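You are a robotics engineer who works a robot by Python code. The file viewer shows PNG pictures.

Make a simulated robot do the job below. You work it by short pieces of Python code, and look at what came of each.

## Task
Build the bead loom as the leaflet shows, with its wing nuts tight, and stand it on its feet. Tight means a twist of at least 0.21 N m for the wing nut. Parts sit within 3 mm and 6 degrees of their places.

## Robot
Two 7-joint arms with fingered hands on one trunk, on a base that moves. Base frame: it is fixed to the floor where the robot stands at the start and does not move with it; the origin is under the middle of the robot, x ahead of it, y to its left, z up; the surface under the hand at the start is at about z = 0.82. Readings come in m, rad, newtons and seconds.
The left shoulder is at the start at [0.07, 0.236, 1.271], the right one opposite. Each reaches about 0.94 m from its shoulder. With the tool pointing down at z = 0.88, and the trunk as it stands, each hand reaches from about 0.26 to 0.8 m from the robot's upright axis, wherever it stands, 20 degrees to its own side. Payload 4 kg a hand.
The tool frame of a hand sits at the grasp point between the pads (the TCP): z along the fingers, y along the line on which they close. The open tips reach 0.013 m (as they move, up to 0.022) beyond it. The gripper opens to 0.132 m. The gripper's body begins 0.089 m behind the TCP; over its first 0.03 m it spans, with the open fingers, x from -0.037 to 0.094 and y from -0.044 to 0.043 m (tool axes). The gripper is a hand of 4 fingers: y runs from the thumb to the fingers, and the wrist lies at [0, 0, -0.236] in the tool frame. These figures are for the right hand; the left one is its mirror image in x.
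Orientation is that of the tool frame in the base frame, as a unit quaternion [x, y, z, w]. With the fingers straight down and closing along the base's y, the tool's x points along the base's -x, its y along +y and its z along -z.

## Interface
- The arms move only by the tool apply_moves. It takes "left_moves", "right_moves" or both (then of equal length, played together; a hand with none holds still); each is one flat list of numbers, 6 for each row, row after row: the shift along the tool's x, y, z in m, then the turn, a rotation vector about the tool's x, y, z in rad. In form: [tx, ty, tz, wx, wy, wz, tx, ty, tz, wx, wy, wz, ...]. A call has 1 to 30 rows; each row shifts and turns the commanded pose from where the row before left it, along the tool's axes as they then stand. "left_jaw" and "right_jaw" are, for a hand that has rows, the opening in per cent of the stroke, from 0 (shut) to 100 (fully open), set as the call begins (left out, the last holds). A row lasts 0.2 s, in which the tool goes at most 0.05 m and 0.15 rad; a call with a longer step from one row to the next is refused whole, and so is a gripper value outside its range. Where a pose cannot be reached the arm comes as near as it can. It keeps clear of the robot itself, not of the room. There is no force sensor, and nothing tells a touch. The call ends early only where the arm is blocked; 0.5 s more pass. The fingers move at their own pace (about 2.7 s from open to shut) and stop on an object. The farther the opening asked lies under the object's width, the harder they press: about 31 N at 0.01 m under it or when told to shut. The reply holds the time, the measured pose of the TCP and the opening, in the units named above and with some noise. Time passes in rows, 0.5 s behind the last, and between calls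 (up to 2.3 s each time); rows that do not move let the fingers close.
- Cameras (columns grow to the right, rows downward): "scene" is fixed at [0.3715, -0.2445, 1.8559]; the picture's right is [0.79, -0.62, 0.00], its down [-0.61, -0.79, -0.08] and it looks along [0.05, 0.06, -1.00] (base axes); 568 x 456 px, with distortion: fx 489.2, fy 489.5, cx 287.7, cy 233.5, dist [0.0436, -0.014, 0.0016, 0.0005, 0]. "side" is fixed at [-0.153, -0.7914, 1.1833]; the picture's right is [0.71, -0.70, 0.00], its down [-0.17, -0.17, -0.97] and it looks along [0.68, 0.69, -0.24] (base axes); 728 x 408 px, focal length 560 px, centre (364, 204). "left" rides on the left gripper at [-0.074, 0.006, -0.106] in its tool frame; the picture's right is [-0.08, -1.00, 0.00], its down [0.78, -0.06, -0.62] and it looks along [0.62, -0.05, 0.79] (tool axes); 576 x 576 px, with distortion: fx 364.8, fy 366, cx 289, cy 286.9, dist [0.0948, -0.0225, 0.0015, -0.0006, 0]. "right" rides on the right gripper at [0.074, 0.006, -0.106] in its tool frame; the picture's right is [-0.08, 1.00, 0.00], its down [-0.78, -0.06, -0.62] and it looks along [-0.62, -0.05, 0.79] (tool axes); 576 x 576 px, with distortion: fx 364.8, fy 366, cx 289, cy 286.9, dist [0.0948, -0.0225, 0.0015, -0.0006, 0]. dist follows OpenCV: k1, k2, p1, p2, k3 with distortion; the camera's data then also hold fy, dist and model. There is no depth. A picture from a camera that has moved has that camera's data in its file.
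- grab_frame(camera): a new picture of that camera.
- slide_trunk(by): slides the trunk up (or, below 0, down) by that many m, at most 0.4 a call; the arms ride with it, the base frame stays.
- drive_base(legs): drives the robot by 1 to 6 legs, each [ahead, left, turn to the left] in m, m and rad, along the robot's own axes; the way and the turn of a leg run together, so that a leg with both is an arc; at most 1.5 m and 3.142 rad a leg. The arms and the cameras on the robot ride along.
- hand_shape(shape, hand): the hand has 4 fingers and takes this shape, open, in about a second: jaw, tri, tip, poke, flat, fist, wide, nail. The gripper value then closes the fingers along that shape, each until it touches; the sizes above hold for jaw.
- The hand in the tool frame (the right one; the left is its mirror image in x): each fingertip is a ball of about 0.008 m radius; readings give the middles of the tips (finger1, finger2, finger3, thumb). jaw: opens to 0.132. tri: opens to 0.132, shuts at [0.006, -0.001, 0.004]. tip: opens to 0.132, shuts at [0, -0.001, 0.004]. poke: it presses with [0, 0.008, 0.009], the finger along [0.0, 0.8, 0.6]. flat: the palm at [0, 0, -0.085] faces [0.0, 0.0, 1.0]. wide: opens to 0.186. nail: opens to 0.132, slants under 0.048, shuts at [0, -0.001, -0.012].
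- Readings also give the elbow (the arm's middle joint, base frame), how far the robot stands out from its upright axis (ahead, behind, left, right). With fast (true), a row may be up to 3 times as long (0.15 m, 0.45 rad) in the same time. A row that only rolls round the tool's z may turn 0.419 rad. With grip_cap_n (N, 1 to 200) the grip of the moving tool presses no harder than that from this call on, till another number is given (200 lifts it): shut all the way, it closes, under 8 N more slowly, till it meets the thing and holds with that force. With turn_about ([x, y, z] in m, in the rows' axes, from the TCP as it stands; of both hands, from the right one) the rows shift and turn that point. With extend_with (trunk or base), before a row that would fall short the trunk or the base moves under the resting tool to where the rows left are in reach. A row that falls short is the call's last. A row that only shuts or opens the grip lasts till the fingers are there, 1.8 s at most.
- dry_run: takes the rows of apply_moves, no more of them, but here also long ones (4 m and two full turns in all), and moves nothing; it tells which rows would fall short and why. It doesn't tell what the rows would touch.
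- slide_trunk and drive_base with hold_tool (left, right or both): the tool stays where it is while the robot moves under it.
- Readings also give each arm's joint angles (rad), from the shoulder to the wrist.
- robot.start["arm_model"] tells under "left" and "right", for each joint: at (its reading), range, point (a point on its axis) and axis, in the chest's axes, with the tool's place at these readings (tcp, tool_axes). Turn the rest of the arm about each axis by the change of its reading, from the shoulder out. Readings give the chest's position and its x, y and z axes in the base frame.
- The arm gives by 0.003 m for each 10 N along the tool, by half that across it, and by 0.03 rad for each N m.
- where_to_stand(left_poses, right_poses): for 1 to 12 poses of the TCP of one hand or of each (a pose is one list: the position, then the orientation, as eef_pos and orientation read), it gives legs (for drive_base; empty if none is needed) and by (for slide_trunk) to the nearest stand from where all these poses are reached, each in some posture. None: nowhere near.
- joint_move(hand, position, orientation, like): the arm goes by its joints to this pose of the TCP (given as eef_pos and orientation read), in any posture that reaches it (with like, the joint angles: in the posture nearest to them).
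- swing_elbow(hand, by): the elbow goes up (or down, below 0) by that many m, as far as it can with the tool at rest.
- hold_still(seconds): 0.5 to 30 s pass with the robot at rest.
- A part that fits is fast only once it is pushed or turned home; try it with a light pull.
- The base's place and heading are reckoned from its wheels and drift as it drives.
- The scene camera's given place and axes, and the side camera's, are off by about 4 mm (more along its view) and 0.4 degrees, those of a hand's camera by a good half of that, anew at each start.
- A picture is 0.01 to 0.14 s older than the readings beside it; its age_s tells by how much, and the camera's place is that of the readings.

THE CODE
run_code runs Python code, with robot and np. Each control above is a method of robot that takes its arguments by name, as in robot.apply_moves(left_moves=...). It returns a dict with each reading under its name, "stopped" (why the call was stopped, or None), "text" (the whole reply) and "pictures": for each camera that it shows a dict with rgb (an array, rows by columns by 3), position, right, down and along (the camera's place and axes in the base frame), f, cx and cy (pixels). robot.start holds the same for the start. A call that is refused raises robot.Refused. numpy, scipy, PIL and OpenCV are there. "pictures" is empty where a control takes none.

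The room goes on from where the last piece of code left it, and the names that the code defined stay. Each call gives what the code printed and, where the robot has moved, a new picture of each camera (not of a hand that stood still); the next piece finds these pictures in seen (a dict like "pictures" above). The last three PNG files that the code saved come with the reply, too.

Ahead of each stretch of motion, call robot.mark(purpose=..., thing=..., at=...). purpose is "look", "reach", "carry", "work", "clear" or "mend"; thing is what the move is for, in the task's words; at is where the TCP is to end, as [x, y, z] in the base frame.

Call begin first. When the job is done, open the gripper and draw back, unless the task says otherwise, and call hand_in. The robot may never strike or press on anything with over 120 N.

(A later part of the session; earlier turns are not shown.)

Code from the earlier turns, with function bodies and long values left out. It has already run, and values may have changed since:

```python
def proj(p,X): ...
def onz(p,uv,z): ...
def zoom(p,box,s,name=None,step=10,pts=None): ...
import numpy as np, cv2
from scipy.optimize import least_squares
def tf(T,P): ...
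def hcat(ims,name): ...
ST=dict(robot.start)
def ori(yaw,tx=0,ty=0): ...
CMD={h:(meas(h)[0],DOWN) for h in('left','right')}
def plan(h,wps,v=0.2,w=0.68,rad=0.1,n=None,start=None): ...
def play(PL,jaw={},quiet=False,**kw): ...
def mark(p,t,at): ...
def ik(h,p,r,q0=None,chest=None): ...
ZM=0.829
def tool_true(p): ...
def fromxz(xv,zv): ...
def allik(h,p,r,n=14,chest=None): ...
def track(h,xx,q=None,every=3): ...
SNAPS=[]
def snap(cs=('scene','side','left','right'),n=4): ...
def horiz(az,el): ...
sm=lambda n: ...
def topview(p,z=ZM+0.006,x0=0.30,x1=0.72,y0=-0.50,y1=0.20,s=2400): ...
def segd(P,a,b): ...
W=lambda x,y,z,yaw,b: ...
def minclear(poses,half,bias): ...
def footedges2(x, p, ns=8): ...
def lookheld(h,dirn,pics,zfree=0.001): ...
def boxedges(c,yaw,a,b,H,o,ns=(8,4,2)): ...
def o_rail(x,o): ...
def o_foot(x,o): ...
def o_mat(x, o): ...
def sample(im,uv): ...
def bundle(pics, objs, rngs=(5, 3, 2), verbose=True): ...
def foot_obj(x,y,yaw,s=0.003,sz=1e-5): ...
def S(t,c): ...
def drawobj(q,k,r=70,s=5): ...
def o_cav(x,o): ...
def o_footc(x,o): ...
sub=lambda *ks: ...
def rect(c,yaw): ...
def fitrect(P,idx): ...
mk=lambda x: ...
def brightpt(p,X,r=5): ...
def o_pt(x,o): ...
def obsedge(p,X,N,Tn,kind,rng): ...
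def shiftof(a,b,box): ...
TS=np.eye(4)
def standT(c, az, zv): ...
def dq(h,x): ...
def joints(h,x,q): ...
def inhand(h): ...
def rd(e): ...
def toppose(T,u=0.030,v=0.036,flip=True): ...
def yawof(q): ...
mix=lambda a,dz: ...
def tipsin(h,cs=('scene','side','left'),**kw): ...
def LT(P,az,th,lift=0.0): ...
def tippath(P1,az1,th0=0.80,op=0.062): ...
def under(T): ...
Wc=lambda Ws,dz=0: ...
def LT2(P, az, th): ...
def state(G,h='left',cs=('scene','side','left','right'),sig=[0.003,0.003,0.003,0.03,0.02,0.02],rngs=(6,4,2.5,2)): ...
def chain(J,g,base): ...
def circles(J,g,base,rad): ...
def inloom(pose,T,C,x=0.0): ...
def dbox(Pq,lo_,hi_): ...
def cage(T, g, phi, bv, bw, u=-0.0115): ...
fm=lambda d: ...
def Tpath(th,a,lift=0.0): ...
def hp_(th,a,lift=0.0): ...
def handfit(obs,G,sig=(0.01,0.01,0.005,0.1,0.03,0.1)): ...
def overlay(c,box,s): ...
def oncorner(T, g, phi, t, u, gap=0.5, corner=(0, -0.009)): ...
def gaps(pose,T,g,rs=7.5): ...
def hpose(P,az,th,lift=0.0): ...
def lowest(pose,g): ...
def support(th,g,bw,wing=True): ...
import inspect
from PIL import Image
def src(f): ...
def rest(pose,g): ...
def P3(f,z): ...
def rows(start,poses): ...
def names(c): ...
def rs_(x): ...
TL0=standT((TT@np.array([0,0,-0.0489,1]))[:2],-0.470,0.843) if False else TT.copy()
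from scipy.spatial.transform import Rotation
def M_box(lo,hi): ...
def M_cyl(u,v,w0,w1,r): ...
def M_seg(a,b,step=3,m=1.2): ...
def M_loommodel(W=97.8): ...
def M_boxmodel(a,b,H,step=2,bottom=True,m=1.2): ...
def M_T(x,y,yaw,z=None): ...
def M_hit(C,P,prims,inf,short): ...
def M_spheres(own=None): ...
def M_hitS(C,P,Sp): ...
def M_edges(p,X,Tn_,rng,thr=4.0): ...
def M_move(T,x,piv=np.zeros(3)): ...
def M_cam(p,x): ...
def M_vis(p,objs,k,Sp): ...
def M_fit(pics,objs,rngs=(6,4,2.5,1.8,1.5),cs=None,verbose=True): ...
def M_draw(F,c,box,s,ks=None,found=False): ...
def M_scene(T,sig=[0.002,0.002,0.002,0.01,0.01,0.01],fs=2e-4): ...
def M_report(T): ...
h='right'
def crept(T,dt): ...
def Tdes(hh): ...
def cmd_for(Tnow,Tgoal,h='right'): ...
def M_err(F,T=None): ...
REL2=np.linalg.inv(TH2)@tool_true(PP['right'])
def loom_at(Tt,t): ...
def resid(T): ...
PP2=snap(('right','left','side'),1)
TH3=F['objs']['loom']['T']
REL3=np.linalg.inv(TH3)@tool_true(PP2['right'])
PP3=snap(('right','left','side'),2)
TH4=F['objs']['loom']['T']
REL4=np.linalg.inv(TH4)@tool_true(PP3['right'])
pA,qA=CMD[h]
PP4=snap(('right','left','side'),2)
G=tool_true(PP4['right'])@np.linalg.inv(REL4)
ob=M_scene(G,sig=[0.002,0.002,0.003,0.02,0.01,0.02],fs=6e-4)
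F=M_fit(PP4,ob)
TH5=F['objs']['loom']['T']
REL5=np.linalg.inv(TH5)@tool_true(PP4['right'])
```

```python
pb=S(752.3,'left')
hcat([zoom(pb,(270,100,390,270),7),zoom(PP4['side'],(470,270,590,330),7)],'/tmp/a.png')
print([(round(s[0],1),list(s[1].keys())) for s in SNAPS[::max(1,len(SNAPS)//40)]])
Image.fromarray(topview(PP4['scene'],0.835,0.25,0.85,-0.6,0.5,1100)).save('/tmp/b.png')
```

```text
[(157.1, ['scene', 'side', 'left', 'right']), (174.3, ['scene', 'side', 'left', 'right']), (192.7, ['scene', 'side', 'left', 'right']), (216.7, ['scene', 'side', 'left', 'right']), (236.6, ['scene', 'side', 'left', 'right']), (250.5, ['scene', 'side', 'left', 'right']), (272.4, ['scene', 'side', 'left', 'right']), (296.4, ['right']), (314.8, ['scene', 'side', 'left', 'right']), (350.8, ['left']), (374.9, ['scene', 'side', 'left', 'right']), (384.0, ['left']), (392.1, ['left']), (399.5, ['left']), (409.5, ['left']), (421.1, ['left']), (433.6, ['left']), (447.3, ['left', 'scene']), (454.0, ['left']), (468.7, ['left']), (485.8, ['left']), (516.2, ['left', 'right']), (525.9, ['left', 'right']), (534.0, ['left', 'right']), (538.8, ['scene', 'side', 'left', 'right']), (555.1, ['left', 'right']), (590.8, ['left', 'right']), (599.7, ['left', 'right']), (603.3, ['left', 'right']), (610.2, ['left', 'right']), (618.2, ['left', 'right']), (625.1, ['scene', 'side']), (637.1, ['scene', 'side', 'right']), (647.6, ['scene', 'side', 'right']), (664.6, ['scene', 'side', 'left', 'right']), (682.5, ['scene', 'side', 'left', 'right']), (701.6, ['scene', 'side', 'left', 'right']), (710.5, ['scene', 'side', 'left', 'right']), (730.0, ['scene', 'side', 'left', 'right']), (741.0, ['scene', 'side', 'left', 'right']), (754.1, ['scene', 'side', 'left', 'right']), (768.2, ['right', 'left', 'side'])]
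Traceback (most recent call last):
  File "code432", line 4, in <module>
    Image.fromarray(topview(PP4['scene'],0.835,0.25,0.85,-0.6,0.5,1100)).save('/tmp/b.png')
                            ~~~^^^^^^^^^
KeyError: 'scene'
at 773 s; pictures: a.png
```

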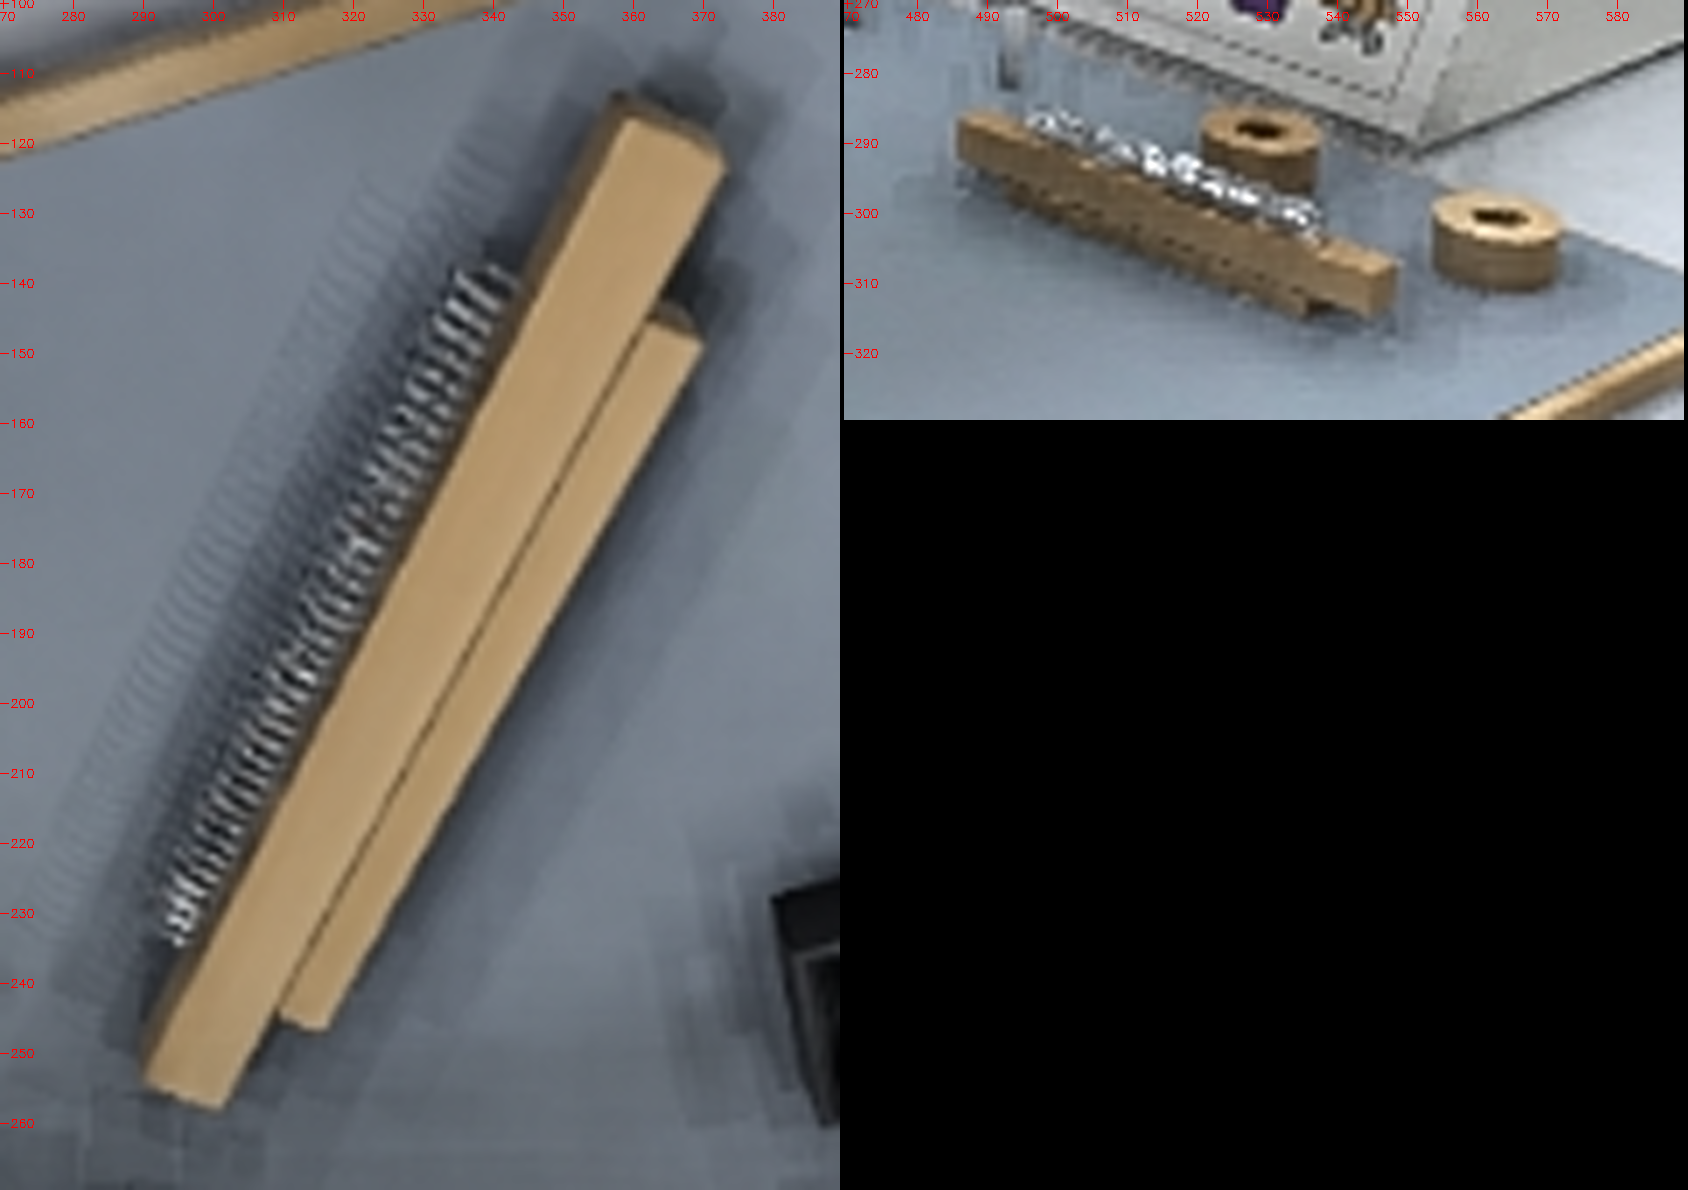

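```python
def M_barmodel(Lh=54,Lp=39.7,Hp=6,Hb=10,Wb=5,Wp=5,spring=True):
    E=[]
    for (a,b,z0,z1) in ((Lh,Wb,0,Hb),(Lp,Wp,-Hp,0)):
        for y in (-b,b):
            for z in (z0,z1):
                if a==Lp and z==0: continue
                E.append(M_seg((-a,y,z),(a,y,z),3))
        for x in (-a,a):
            for z in (z0,z1):
                if a==Lp and z==0: continue
                E.append(M_seg((x,-b,z),(x,b,z),1.5))
            for y in (-b,b): E.append(M_seg((x,y,z0),(x,y,z1),1.5))
    pr=[M_box((-Lh,-Wb,0),(Lh,Wb,Hb)),M_box((-Lp,-Wp,-Hp),(Lp,Wp,0.4))]
    if spring: pr.append(M_box((-37,-3.2,Hb),(37,3.2,Hb+6.3)))
    return dict(pr=pr,E=np.vstack(E),cy=[])
def barside(x,y,az):
    d=np.array([np.cos(az),np.sin(az),0]);s=np.array([-np.sin(az),np.cos(az),0]);T=np.eye(4)
    T[:3,0]=d;T[:3,2]=s;T[:3,1]=np.cross(s,d);T[:3,3]=[x,y,ZM+0.005];return T
pb=dict(S(752.3,'left')); pb['Sp']=np.array([[0,0,0,0.001]])
print(onz(pb,[(359,116.5),(373,123),(290.5,254),(301,258),(362,144.5),(370,149),(309,244.5),(316.5,247)],ZM+0.010))
print(onz(pb,[(334,139),(293,229)],ZM+0.005))
Image.fromarray(topview(S(747.8,'scene'),0.83,0.25,0.85,-0.6,0.5,1100)).save('/tmp/b.png')
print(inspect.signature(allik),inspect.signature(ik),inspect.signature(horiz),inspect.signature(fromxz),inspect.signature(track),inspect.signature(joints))
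```

```text
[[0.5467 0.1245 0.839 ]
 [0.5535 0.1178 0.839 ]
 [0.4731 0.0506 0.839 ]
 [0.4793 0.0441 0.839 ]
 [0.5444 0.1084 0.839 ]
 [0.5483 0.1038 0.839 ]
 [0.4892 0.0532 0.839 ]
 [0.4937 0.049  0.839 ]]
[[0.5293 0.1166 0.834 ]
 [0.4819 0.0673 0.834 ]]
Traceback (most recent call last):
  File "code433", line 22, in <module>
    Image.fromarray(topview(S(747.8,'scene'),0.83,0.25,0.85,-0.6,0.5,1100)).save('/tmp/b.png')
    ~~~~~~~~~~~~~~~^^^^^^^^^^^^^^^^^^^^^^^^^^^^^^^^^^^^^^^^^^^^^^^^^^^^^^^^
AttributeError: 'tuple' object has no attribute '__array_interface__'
at 773 s; pictures: none, as the robot has not moved
```

```python
tv=topview(S(747.8,'scene'),0.83,0.25,0.85,-0.6,0.5,1100); print([type(x) for x in tv])
Image.fromarray([x for x in tv if isinstance(x,np.ndarray)][0]).save('/tmp/b.png')
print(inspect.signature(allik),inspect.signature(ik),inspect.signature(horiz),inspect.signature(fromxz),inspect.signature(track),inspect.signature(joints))
MBAR=M_barmodel(Lh=52.5,Lp=39,Hp=6,Hb=9.5)
ob=M_scene(TL0); ob['loom']['nofit']=True
ob['bar']=dict(T=barside(0.5165,0.081,0.787),m=MBAR,sig=[0.002,1e-6,0.002,1e-6,0.02,1e-6],small=True)
pb['Sp']=np.array([[0,0,0,0.001]])
for k in ('NR','FRt','railR'): ob.pop(k)
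Fb=M_fit({'left':pb},ob,rngs=(3,2,1.5)); print(ob['bar']['T'])
Image.fromarray(M_draw(Fb,'left',(270,100,390,270),7)).save('/tmp/a.png')
pc=Fb['C']['left']
print(np.round(tf(np.linalg.inv(ob['bar']['T']),onz(pc,[(359,116.3),(373,123),(290.5,254),(301,258),(362,144.5),(370,149),(309,244.5),(316.3,246.8)],ZM+0.010))*1000,1))
print(np.round(tf(np.linalg.inv(ob['bar']['T']),onz(pc,[(334,139),(293,229)],ZM+0.005))*1000,1))
```

```text
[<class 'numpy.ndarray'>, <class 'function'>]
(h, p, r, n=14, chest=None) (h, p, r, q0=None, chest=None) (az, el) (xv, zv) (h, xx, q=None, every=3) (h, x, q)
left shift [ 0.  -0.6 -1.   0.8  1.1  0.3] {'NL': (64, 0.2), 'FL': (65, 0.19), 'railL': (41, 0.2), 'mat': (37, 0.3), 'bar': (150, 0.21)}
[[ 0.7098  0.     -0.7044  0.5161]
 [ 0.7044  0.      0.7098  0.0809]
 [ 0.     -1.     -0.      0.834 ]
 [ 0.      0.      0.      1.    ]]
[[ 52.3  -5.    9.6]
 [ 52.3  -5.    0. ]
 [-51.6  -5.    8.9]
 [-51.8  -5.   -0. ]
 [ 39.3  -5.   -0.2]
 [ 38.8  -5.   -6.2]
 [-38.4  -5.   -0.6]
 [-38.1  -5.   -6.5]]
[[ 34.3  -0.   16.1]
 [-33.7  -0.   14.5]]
at 773 s; pictures: b.png, a.png
```

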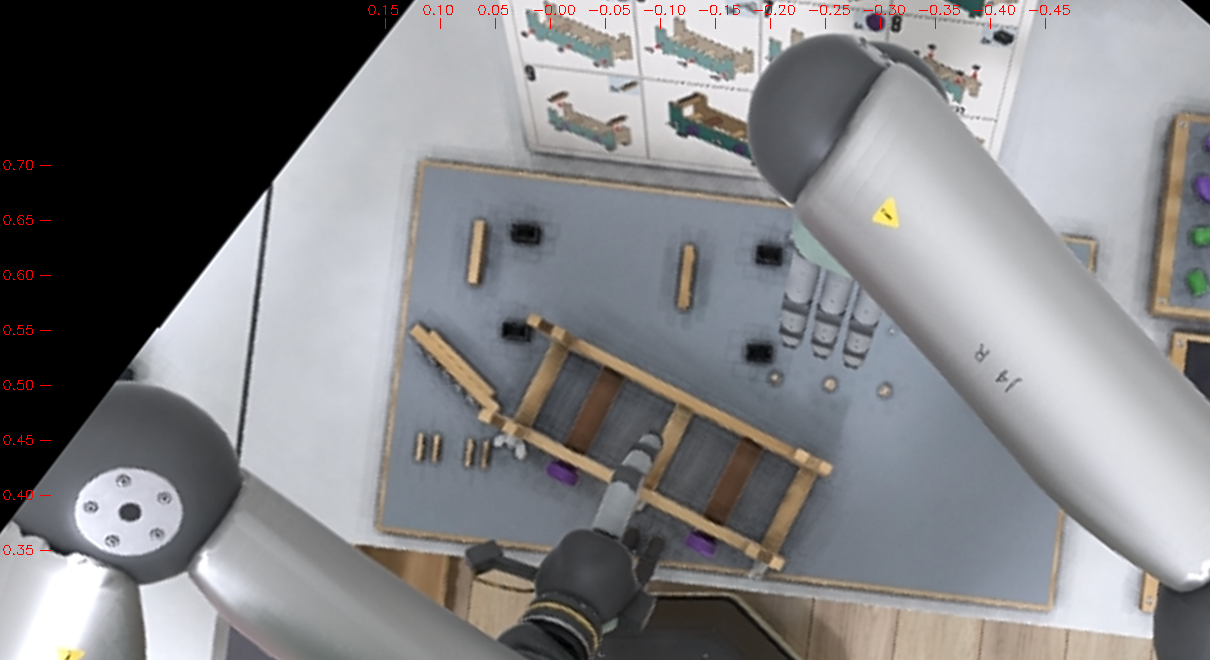

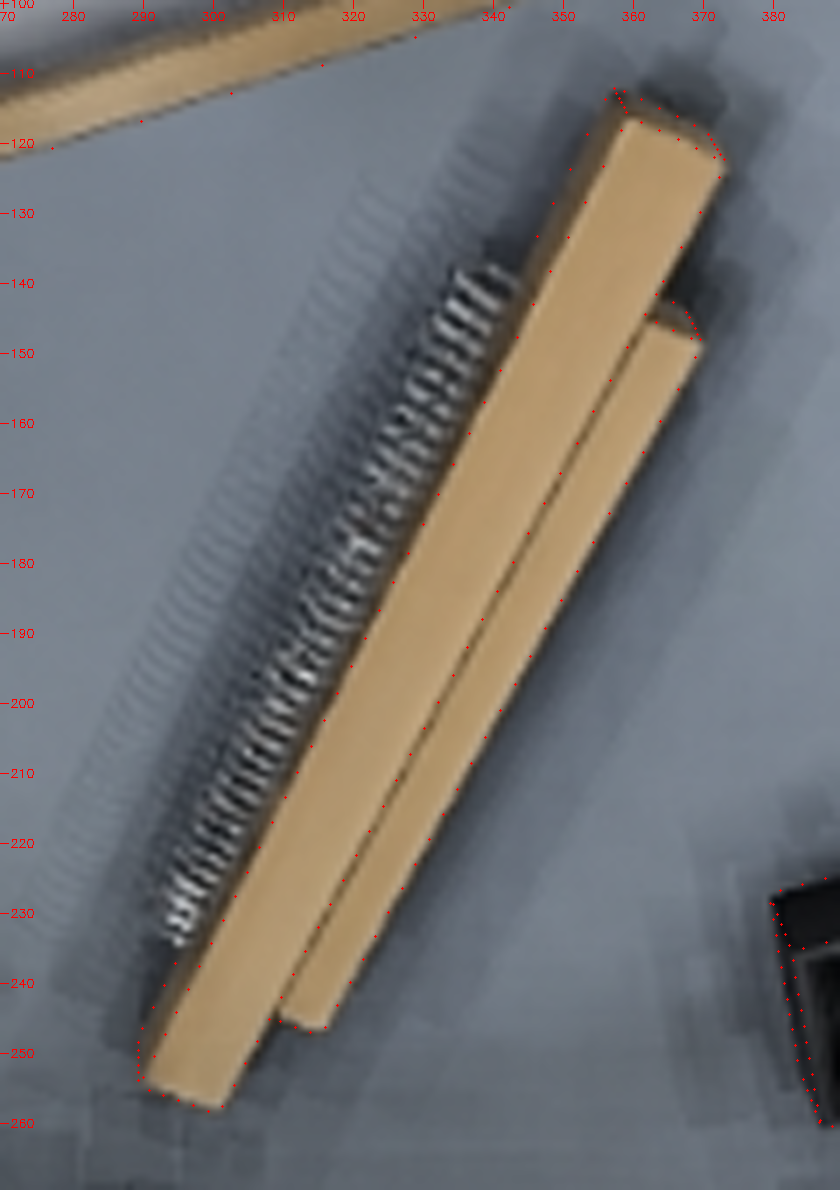

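```python
TB0=ob['bar']['T'].copy()
def yz(yv,zv):
    zv=np.array(zv,float);zv/=np.linalg.norm(zv);yv=np.array(yv,float);yv=yv-zv*(yv@zv);yv/=np.linalg.norm(yv)
    return Rotation.from_matrix(np.c_[np.cross(yv,zv),yv,zv])
uS=TS[:3,0]
for hh,p_,z_v in (('left',[0.593,0.0505,0.918],uS),('right',[0.569,-0.2165,0.918],-uS)):
    print(hh)
    res_=allik(hh,np.array(p_),yz([0,0,1],z_v))
    print(res_)
    print(' pick',allik(hh,np.array([0.513,0.084,0.845]),ori(0.782)))
am=robot.start['arm_model']['left']; print([ (j['range']) for j in (am['joints'] if 'joints' in am else [])] or am.keys())
```

```text
left
    left [ 0.98  0.53 -1.38  0.9  -0.64  1.22  0.48] mg 0.79 elbow [0.34 0.39 1.1 ]
[(array([ 0.9814,  0.5274, -1.3803,  0.9024, -0.6393,  1.2176,  0.4823]), np.float64(0.7895526675362883))]
    left [ 1.62  0.32 -2.01  1.62 -1.14  0.02 -1.06] mg 0.32 elbow [0.41 0.32 1.28]
 pick [(array([ 1.6189,  0.3171, -2.0142,  1.6225, -1.1423,  0.0222, -1.0592]), np.float64(0.32374933255049787))]
right
    right [ 0.84  0.86 -1.25  1.02 -0.65  1.3   0.44] mg 0.71 elbow [ 0.26 -0.48  1.12]
    right [ 0.87  0.79 -1.18  0.89 -1.02  1.3   0.12] mg 0.45 elbow [ 0.28 -0.46  1.11]
[(array([ 0.8439,  0.8599, -1.2526,  1.0219, -0.6511,  1.3019,  0.4391]), np.float64(0.705189827688623)), (array([ 0.8677,  0.7877, -1.1826,  0.8884, -1.0203,  1.2989,  0.1244]), np.float64(0.44576938580781045))]
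    right [ 1.59 -0.13 -2.02  1.25 -1.15  0.16  0.63] mg 0.27 elbow [ 0.41 -0.16  1.27]
    right [ 0.47 -0.24 -0.69  1.41  0.35 -1.94 -1.97] mg 0.07 elbow [ 0.24 -0.13  0.99]
 pick [(array([ 1.5929, -0.1319, -2.0152,  1.2507, -1.1474,  0.1562,  0.6298]), np.float64(0.2695509966905437)), (array([ 0.4704, -0.244 , -0.6878,  1.4053,  0.3485, -1.9357, -1.9651]), np.float64(0.07143492149315556))]
dict_keys(['at', 'range', 'point', 'axis', 'slides', 'tcp', 'tool_axes'])
at 773 s; pictures: none, as the robot has not moved
```

```python
MBAR=M_barmodel(Lh=52,Lp=38.8,Hp=6.2,Hb=9.6)
def barup(x,y,az): return M_T(x,y,az,ZM+0.0062)
pics={'side':dict(S(752.3,'side'),Sp=np.array([[0,0,0,.001]])),'scene':dict(S(752.3,'scene'),Sp=np.array([[0,0,0,.001]]))}
ob={'bar':dict(T=barup(0.560,-0.3945,-1.68),m=MBAR,sig=[0.003,0.003,1e-6,1e-6,1e-6,0.04],small=True)}
Fb=M_fit(pics,ob,rngs=(6,4,3,2)); TB1=ob['bar']['T'].copy(); print(TB1[:3,3],np.arctan2(TB1[1,0],TB1[0,0]))
hcat([M_draw(Fb,'side',(475,275,580,325),8),M_draw(Fb,'scene',(375,240,455,310),8)],'/tmp/a.png')
print(onz(pics['scene'],[(421.5,256),(436.5,281)],ZM+0.012))
```

```text
side shift [ 0.   0.   0.1  0.1 -0.2  0. ] {'bar': (145, 0.29)}
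scene shift [ 0. -0.  0. -0. -0.  0.] {'bar': (144, 0.36)}
[ 0.5589 -0.3949  0.8352] -1.6620223252081066
[[ 0.6109 -0.3896  0.841 ]
 [ 0.6026 -0.448   0.841 ]]
at 773 s; pictures: a.png
```

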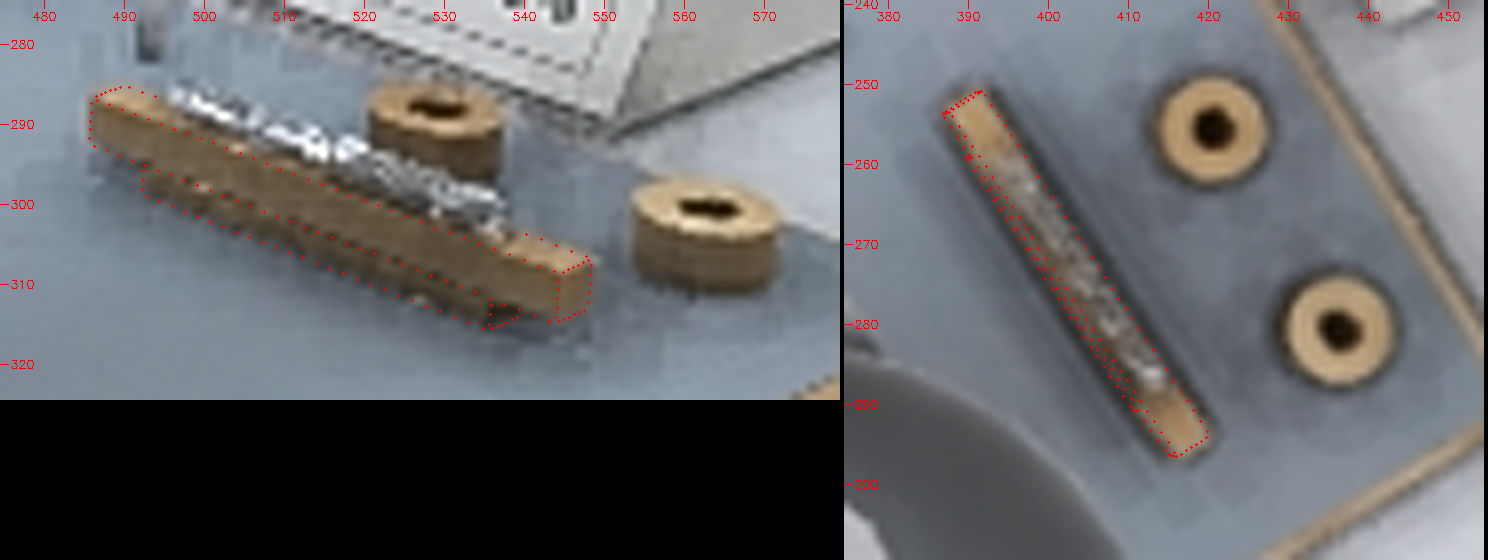

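```python
h='right'
def Tdes2(hh,du=0.055):
    T=Tdes(hh); T[:3,3]+=du*TS[:3,0]; return T
seq=[(13,0.004,0.5),(14,0.018,0.8),(14,0.036,1.0),(12,0.050,1.2),(8,0.055,1.4),(4,0.055,1.5),(1.0,0.055,1.6)]
PLs=[cmd_for(crept(TH5,dt),Tdes2(hh,du)) for hh,du,dt in seq]
mark('carry','bead loom',PLs[-1][0])
r=play({h:PLs})
PP5=snap(('right','left','side'),1)
ob=M_scene(Tdes2(2.3))
for k in ('NL','FL','NR','FRt'):
    ob[k]['T'][:3,3]+=0.055*TS[:3,0]; ob[k]['sig']=[1e-3,1e-3,1e-3,1e-6,1e-6,0.01]
F=M_fit(PP5,ob); TH6=F['objs']['loom']['T']; M_err(F); print([np.round(F['objs'][k]['T'][2,3]-ZM,4) for k in ('NL','NR','FL','FRt')])
print(tool_true(PP5['right'])[:3,3]-CMD[h][0])
hcat([M_draw(F,'side',(320,195,490,295),6),M_draw(F,'left',(330,160,576,400),3)],'/tmp/a.png')
```

```text
t 774.3 rows 7
right pos [ 0.5743 -0.1282  0.8869] err mm [-2.1  2.9 -0.4] rot err mrad [2.3 4.6 3.4] open 0.0891 j [ 1.79  0.24 -2.2   1.43 -1.13  0.29 -0.3 ]
right shift [ 0.7  0.  -0.1  0.2  2.1 -0.9] {'loom': (286, 0.27), 'NL': (3, 0.28), 'FL': (3, 0.65), 'railL': (35, 0.2), 'railR': (11, 0.55), 'mat': (23, 0.37)}
left shift [-0.9 -0.3 -0.4  0.2  0.6 -1.4] {'loom': (180, 0.24), 'NL': (5, 0.19), 'FL': (21, 0.19), 'railL': (41, 0.14), 'mat': (29, 0.33)}
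side shift [-0.1 -0.  -0.1  0.1  0.6  0.3] {'loom': (491, 0.18), 'NL': (46, 0.25), 'NR': (28, 0.27), 'FRt': (47, 0.31), 'mat': (50, 0.25)}
tabs NL NR FL FR [[0.5412, -0.0248], [0.5222, -0.244], [0.6297, -0.0325], [0.6107, -0.2517]] h [2.7 2.6 3.  2.8] az -0.0866
tab-foot (u right, far) mm [[-0.29, -0.31], [-0.05, -0.99], [-0.79, -0.36], [-0.54, -0.56]]
[np.float64(0.0003), np.float64(0.0003), np.float64(0.0004), np.float64(0.0004)]
[-0.003   0.0014 -0.0004]
at 775 s; pictures: scene, right, side, a.png
```

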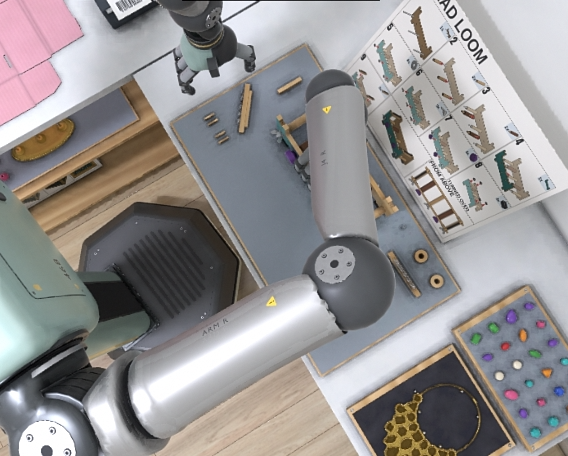

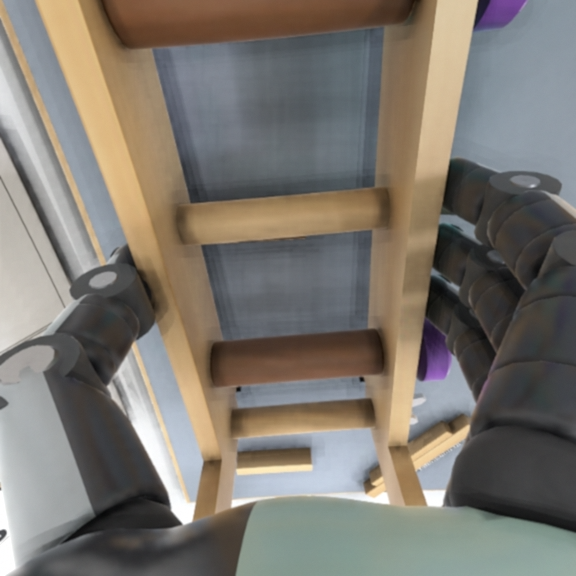

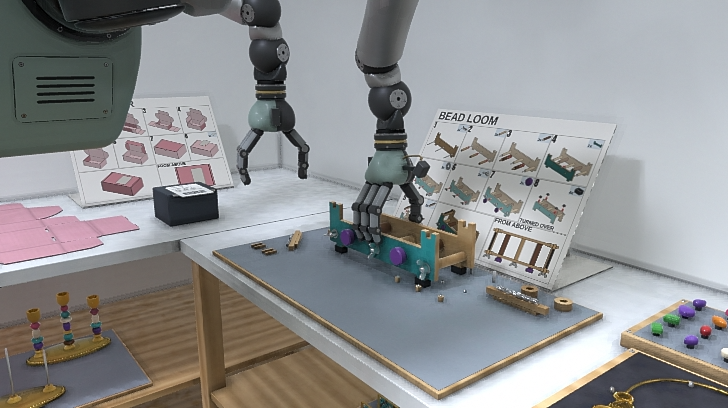

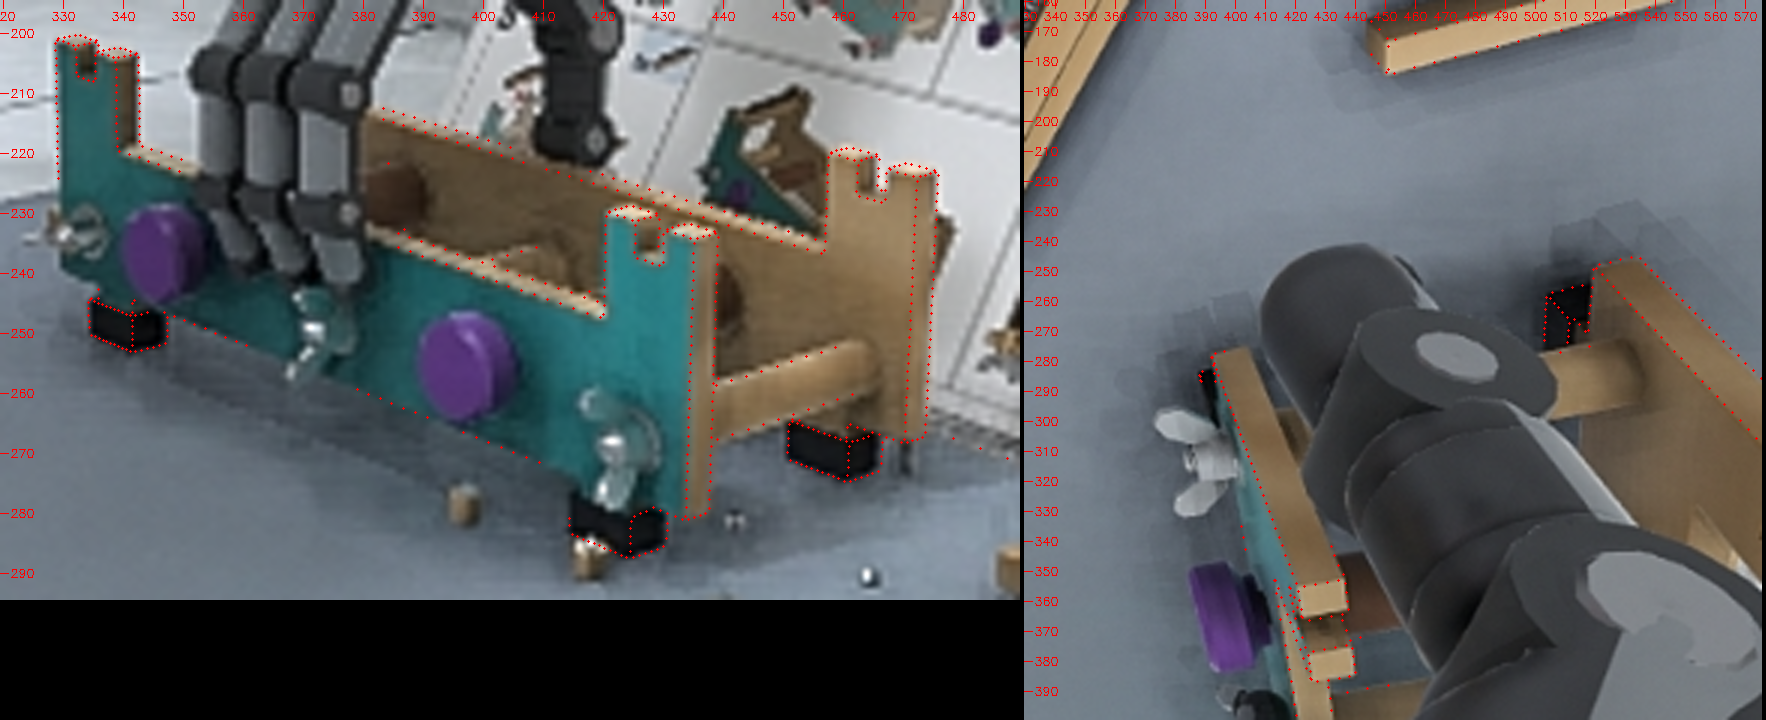

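```python
h='right'
pA,qA=CMD[h]
yb=np.arctan2(TB1[1,0],TB1[0,0])+np.pi; qb=ori(yb); gb=np.r_[TB1[:2,3],0.8455]
up1=[(pA,qA),(pA+[0,0,0.001],qA),(pA+[0,0,0.008],qA),(pA+[0,0,0.024],qA),(pA+[0,-0.002,0.046],qA)]
PLb=plan(h,[(np.array([0.570,-0.175,0.965]),qb),(np.array([0.562,-0.33,0.965]),qb),(gb+[0,0,0.06],qb),(gb,qb,0.07)],v=0.19,rad=0.05,start=up1[-1])
for ps in PLb: print(np.round(ps[0],3),end=' ')
print(len(PLb),dq(h,up1+PLb))
```

```text
[ 0.573 -0.153  0.948] [ 0.57  -0.185  0.965] [ 0.568 -0.221  0.965] [ 0.566 -0.259  0.965] [ 0.564 -0.295  0.965] [ 0.562 -0.331  0.961] [ 0.561 -0.359  0.939] [ 0.559 -0.386  0.913] [ 0.559 -0.395  0.896] [ 0.559 -0.395  0.882] [ 0.559 -0.395  0.869] [ 0.559 -0.395  0.855] [ 0.559 -0.395  0.846] 13 every row is in reach
at 777 s; pictures: scene, side
```

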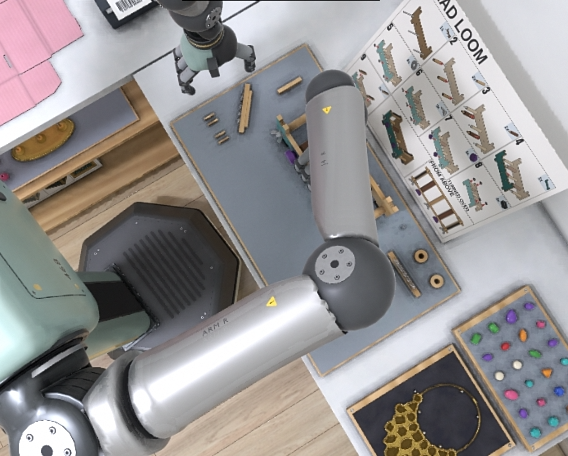

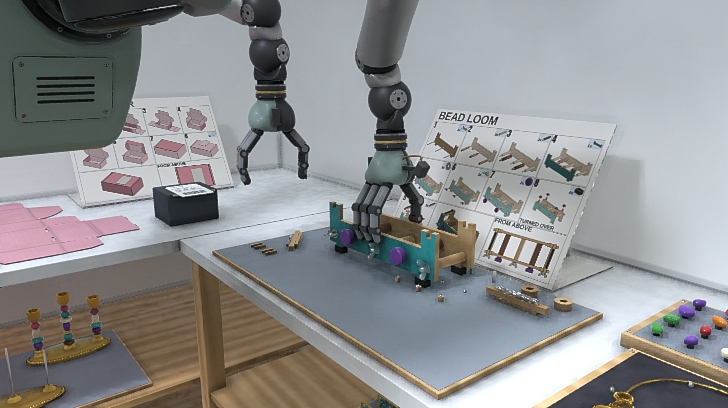

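```python
mark('clear','bead loom',up1[-1][0])
r=play({h:up1},{h:0.118},quiet=True,grip_cap_n=22)
mark('reach','spring bar',gb)
r=play({h:PLb},{h:0.024})
PP6=snap(('right','left','side','scene'),2)
ob={'bar':dict(T=TB1.copy(),m=MBAR,sig=[0.003,0.003,1e-6,1e-6,1e-6,0.04],small=True)}
Fb=M_fit(PP6,ob,rngs=(10,6,4,2.5,2),cs=['right','side']); TB1=ob['bar']['T'].copy()
print(np.round((np.linalg.inv(tool_true(Fb['C']['right']))@TB1)[:3]*[1,1,1,1000],3))
Image.fromarray(M_draw(Fb,'right',(130,0,430,420),3)).save('/tmp/a.png')
```

```text
t 782.0 rows 13
right pos [ 0.5579 -0.395   0.8445] err mm [-1.  -0.1 -1. ] rot err mrad [ 2.8 -0.1  3.5] open 0.0248 j [ 1.7   0.86 -2.17  1.45 -1.07  0.14 -0.88]
right shift [ 0.1 -0.2 -1.1 -1.1 -0.2 -0. ] {'bar': (167, 0.16)}
side shift [-0.   0.1  0.   0.1 -0.   0.3] {'bar': (52, 0.35)}
[[ 1.     0.005 -0.001 -0.032]
 [ 0.005 -1.    -0.    -0.87 ]
 [-0.001  0.    -1.     8.798]]
at 782 s; pictures: scene, right, side, a.png
```

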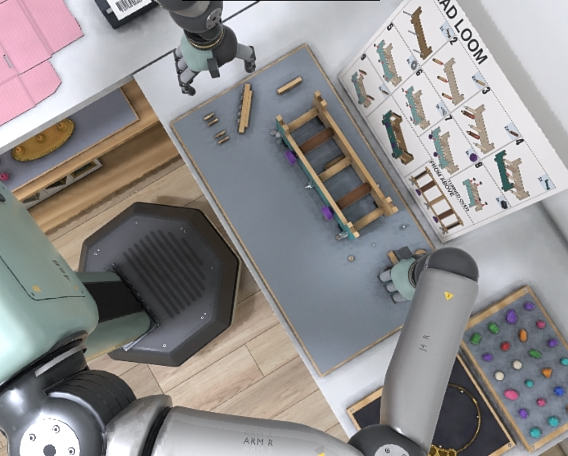

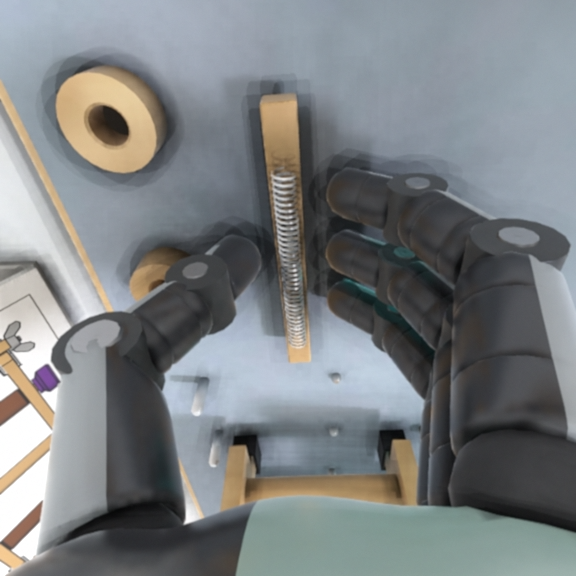

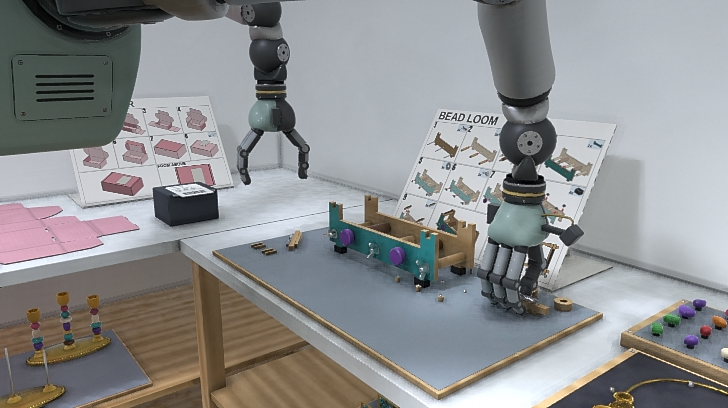

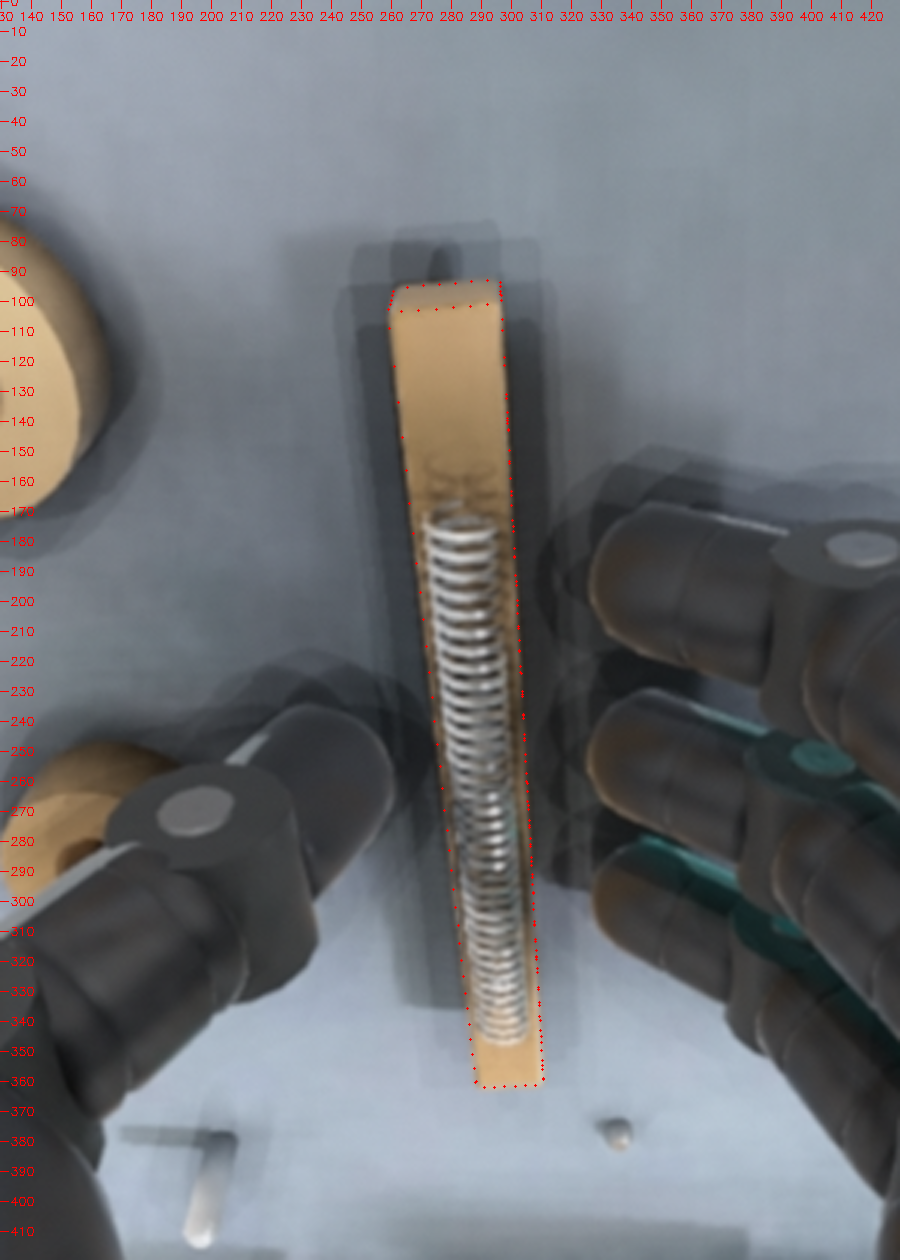

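```python
pA,qA=CMD[h]
tg=(pA+qA.apply([0,-0.0009,0]),qA)
mark('reach','spring bar',tg[0])
r=play({h:[tg,tg,tg]},{h:0.004},grip_cap_n=10)
def barfit(pics,G,cs,sig=[0.002]*3+[0.08,0.03,0.03],rngs=(8,5,3,2,1.5),extra={},verbose=True):
    ob={'bar':dict(T=G.copy(),m=MBAR,sig=sig,small=True,piv=np.array([0,0,0.004]))}; ob.update(extra)
    return M_fit(pics,ob,rngs=rngs,cs=cs,verbose=verbose)
def inh(Fb,c):
    Q=np.linalg.inv(tool_true(Fb['C'][c]))@Fb['objs']['bar']['T']; print(np.round(Q[:3]*[1,1,1,1000],3)); return Q
PP6=snap(('right',),2)
Fb=barfit(PP6,TB1,['right']); QB=inh(Fb,'right')
Image.fromarray(M_draw(Fb,'right',(180,60,420,400),3)).save('/tmp/a.png'); print(ST['right_fingertips'])
```

```text
t 783.3 rows 3
right pos [ 0.5589 -0.3932  0.8446] err mm [-0.9  1.8 -0.9] rot err mrad [ 2.8 -0.1  3.5] open 0.0096 j [ 1.7   0.86 -2.17  1.45 -1.07  0.14 -0.89]
right shift [ 0.1  0.1 -0.6 -0.2 -0.1  0. ] {'bar': (100, 0.31)}
[[ 1.     0.027 -0.007  2.638]
 [ 0.027 -0.999 -0.03   0.089]
 [-0.008  0.03  -1.     4.921]]
[[0.023, 0.0114, 0.0035], [0.0, 0.0091, 0.0054], [-0.0232, 0.0102, 0.0055], [0.0, -0.0132, 0.0037]]
at 783 s; pictures: scene, right, side, a.png
```

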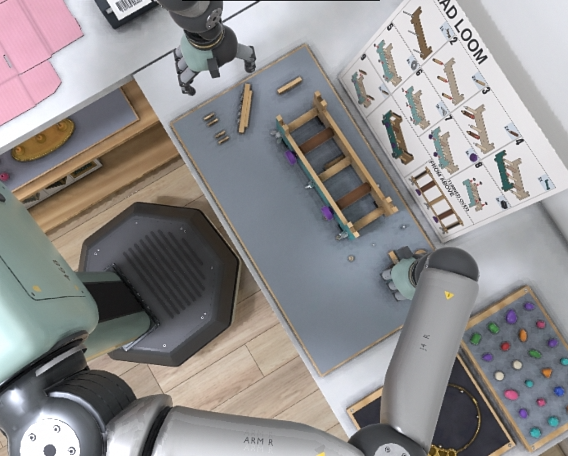

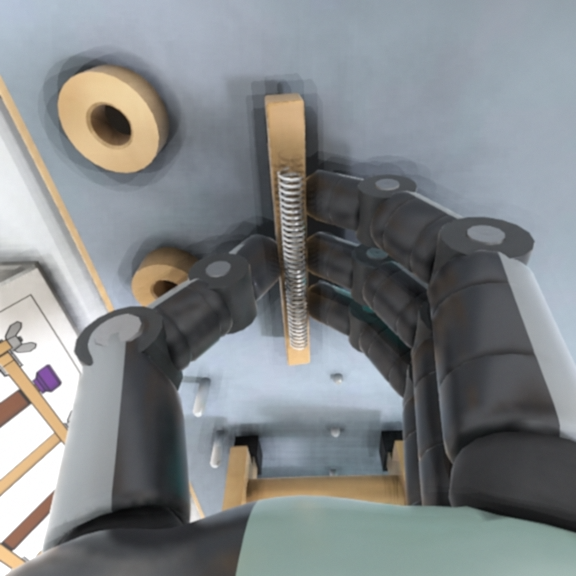

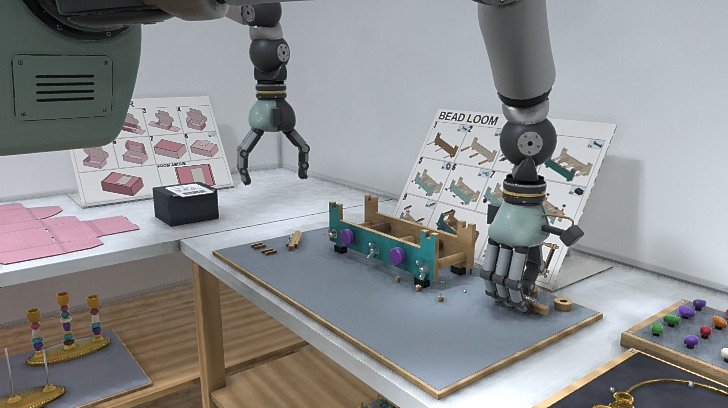

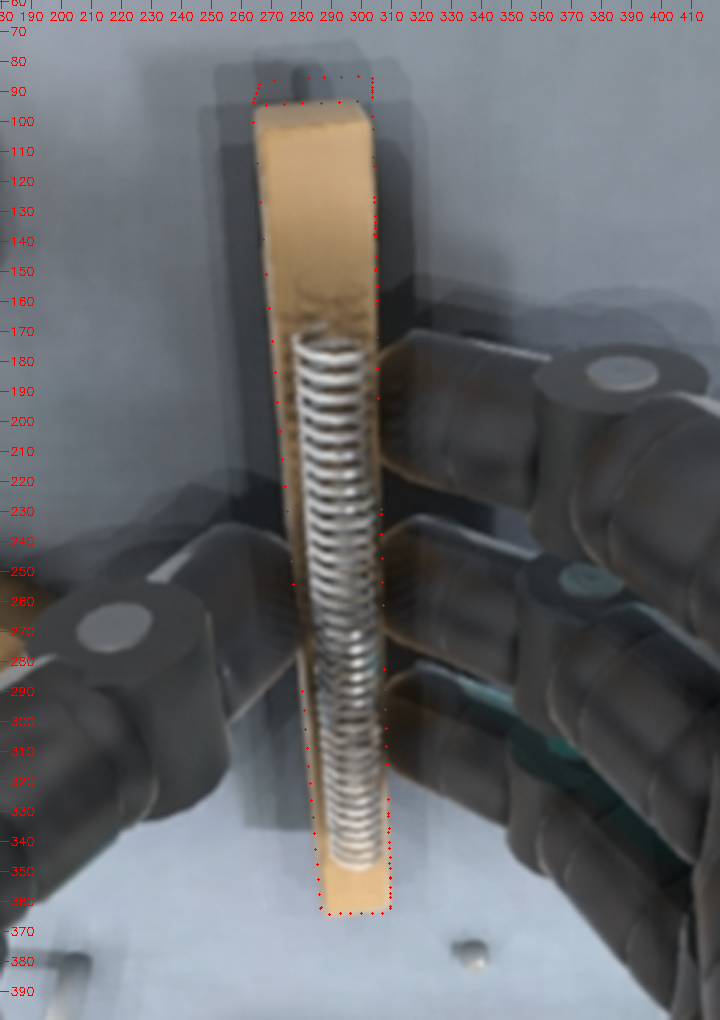

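```python
for roll0 in (0.0,0.12,-0.12):
    G=M_move(TB1,np.array([0,-0.001,0.0003,roll0,0,0.02]),np.array([0,0,0.004]))
    Fb=barfit(PP6,G,['right'],sig=[0.001,0.002,0.0004,0.15,0.004,0.03],rngs=(5,3,2,1.5)); QB=inh(Fb,'right')
    if roll0==0.12: Fk=Fb
Image.fromarray(M_draw(Fk,'right',(230,80,350,380),5)).save('/tmp/a.png')
```

```text
right shift [ 0.   0.1 -0.5 -0.1  0.   0.2] {'bar': (84, 0.39)}
[[ 1.     0.024 -0.005  1.944]
 [ 0.024 -0.998 -0.053  0.173]
 [-0.006  0.052 -0.999  8.263]]
right shift [ 0.   0.1  0.   0.  -0.   0.1] {'bar': (94, 0.57)}
[[ 1.     0.009 -0.005  1.848]
 [ 0.009 -0.991  0.135 -0.585]
 [-0.003 -0.135 -0.991  8.925]]
right shift [-0.   0.1 -0.5 -0.1  0.1  0.2] {'bar': (85, 0.39)}
[[ 1.     0.024 -0.006  1.961]
 [ 0.024 -0.998 -0.054  0.177]
 [-0.007  0.054 -0.999  8.275]]
at 783 s; pictures: a.png
```

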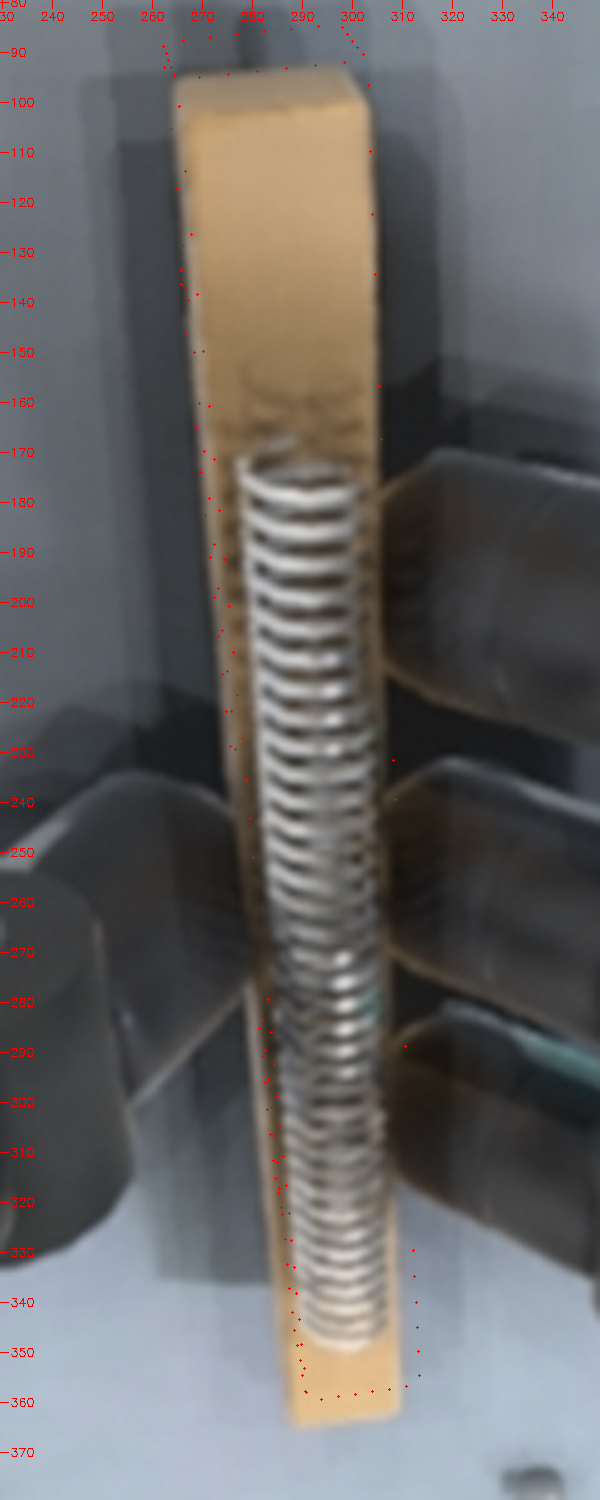

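```python
def barpnp(p,G,pts,uv,sig=[0.004]*3+[0.3,0.1,0.1]):
    sig=np.array(sig)
    f=lambda x:np.r_[(proj(p,tf(M_move(G,x*sig,np.array([0,0,0.004])),np.array(pts)*1e-3))-np.array(uv)).ravel()/0.5,x]
    s=least_squares(f,np.zeros(6)); print('pnp res',np.round(s.fun[:-6]*0.5,1)); return M_move(G,s.x*sig,np.array([0,0,0.004]))
G=barpnp(PP6['right'],TB1,[(52,5,9.6),(52,-5,9.6),(52,5,0),(52,-5,0),(-52,5,9.6),(-52,-5,9.6)],[(267,102.5),(303.3,99.7),(264.5,95),(299,92.7),(287.7,364.5),(309.8,362.8)])
print(np.round((np.linalg.inv(tool_true(PP6['right']))@G)[:3]*[1,1,1,1000],3))
Fb=barfit(PP6,G,['right'],sig=[0.001,0.002,0.001,0.15,0.01,0.03],rngs=(2,1.5,1.5)); QB=inh(Fb,'right')
Image.fromarray(M_draw(Fb,'right',(230,80,350,380),5)).save('/tmp/a.png')
```

```text
pnp res [-0.6 -0.1  0.4 -0.3  0.   0.5  0.2  0.1 -0.2  0.4  0.2 -0.5]
[[ 0.999  0.029  0.021 -0.42 ]
 [ 0.027 -0.994  0.107 -1.069]
 [ 0.024 -0.106 -0.994  9.059]]
right shift [-0.   0.  -0.1  0.   0.   0. ] {'bar': (119, 0.4)}
[[ 0.999  0.029  0.02  -0.369]
 [ 0.026 -0.992  0.126 -1.243]
 [ 0.023 -0.126 -0.992  8.839]]
at 783 s; pictures: a.png
```

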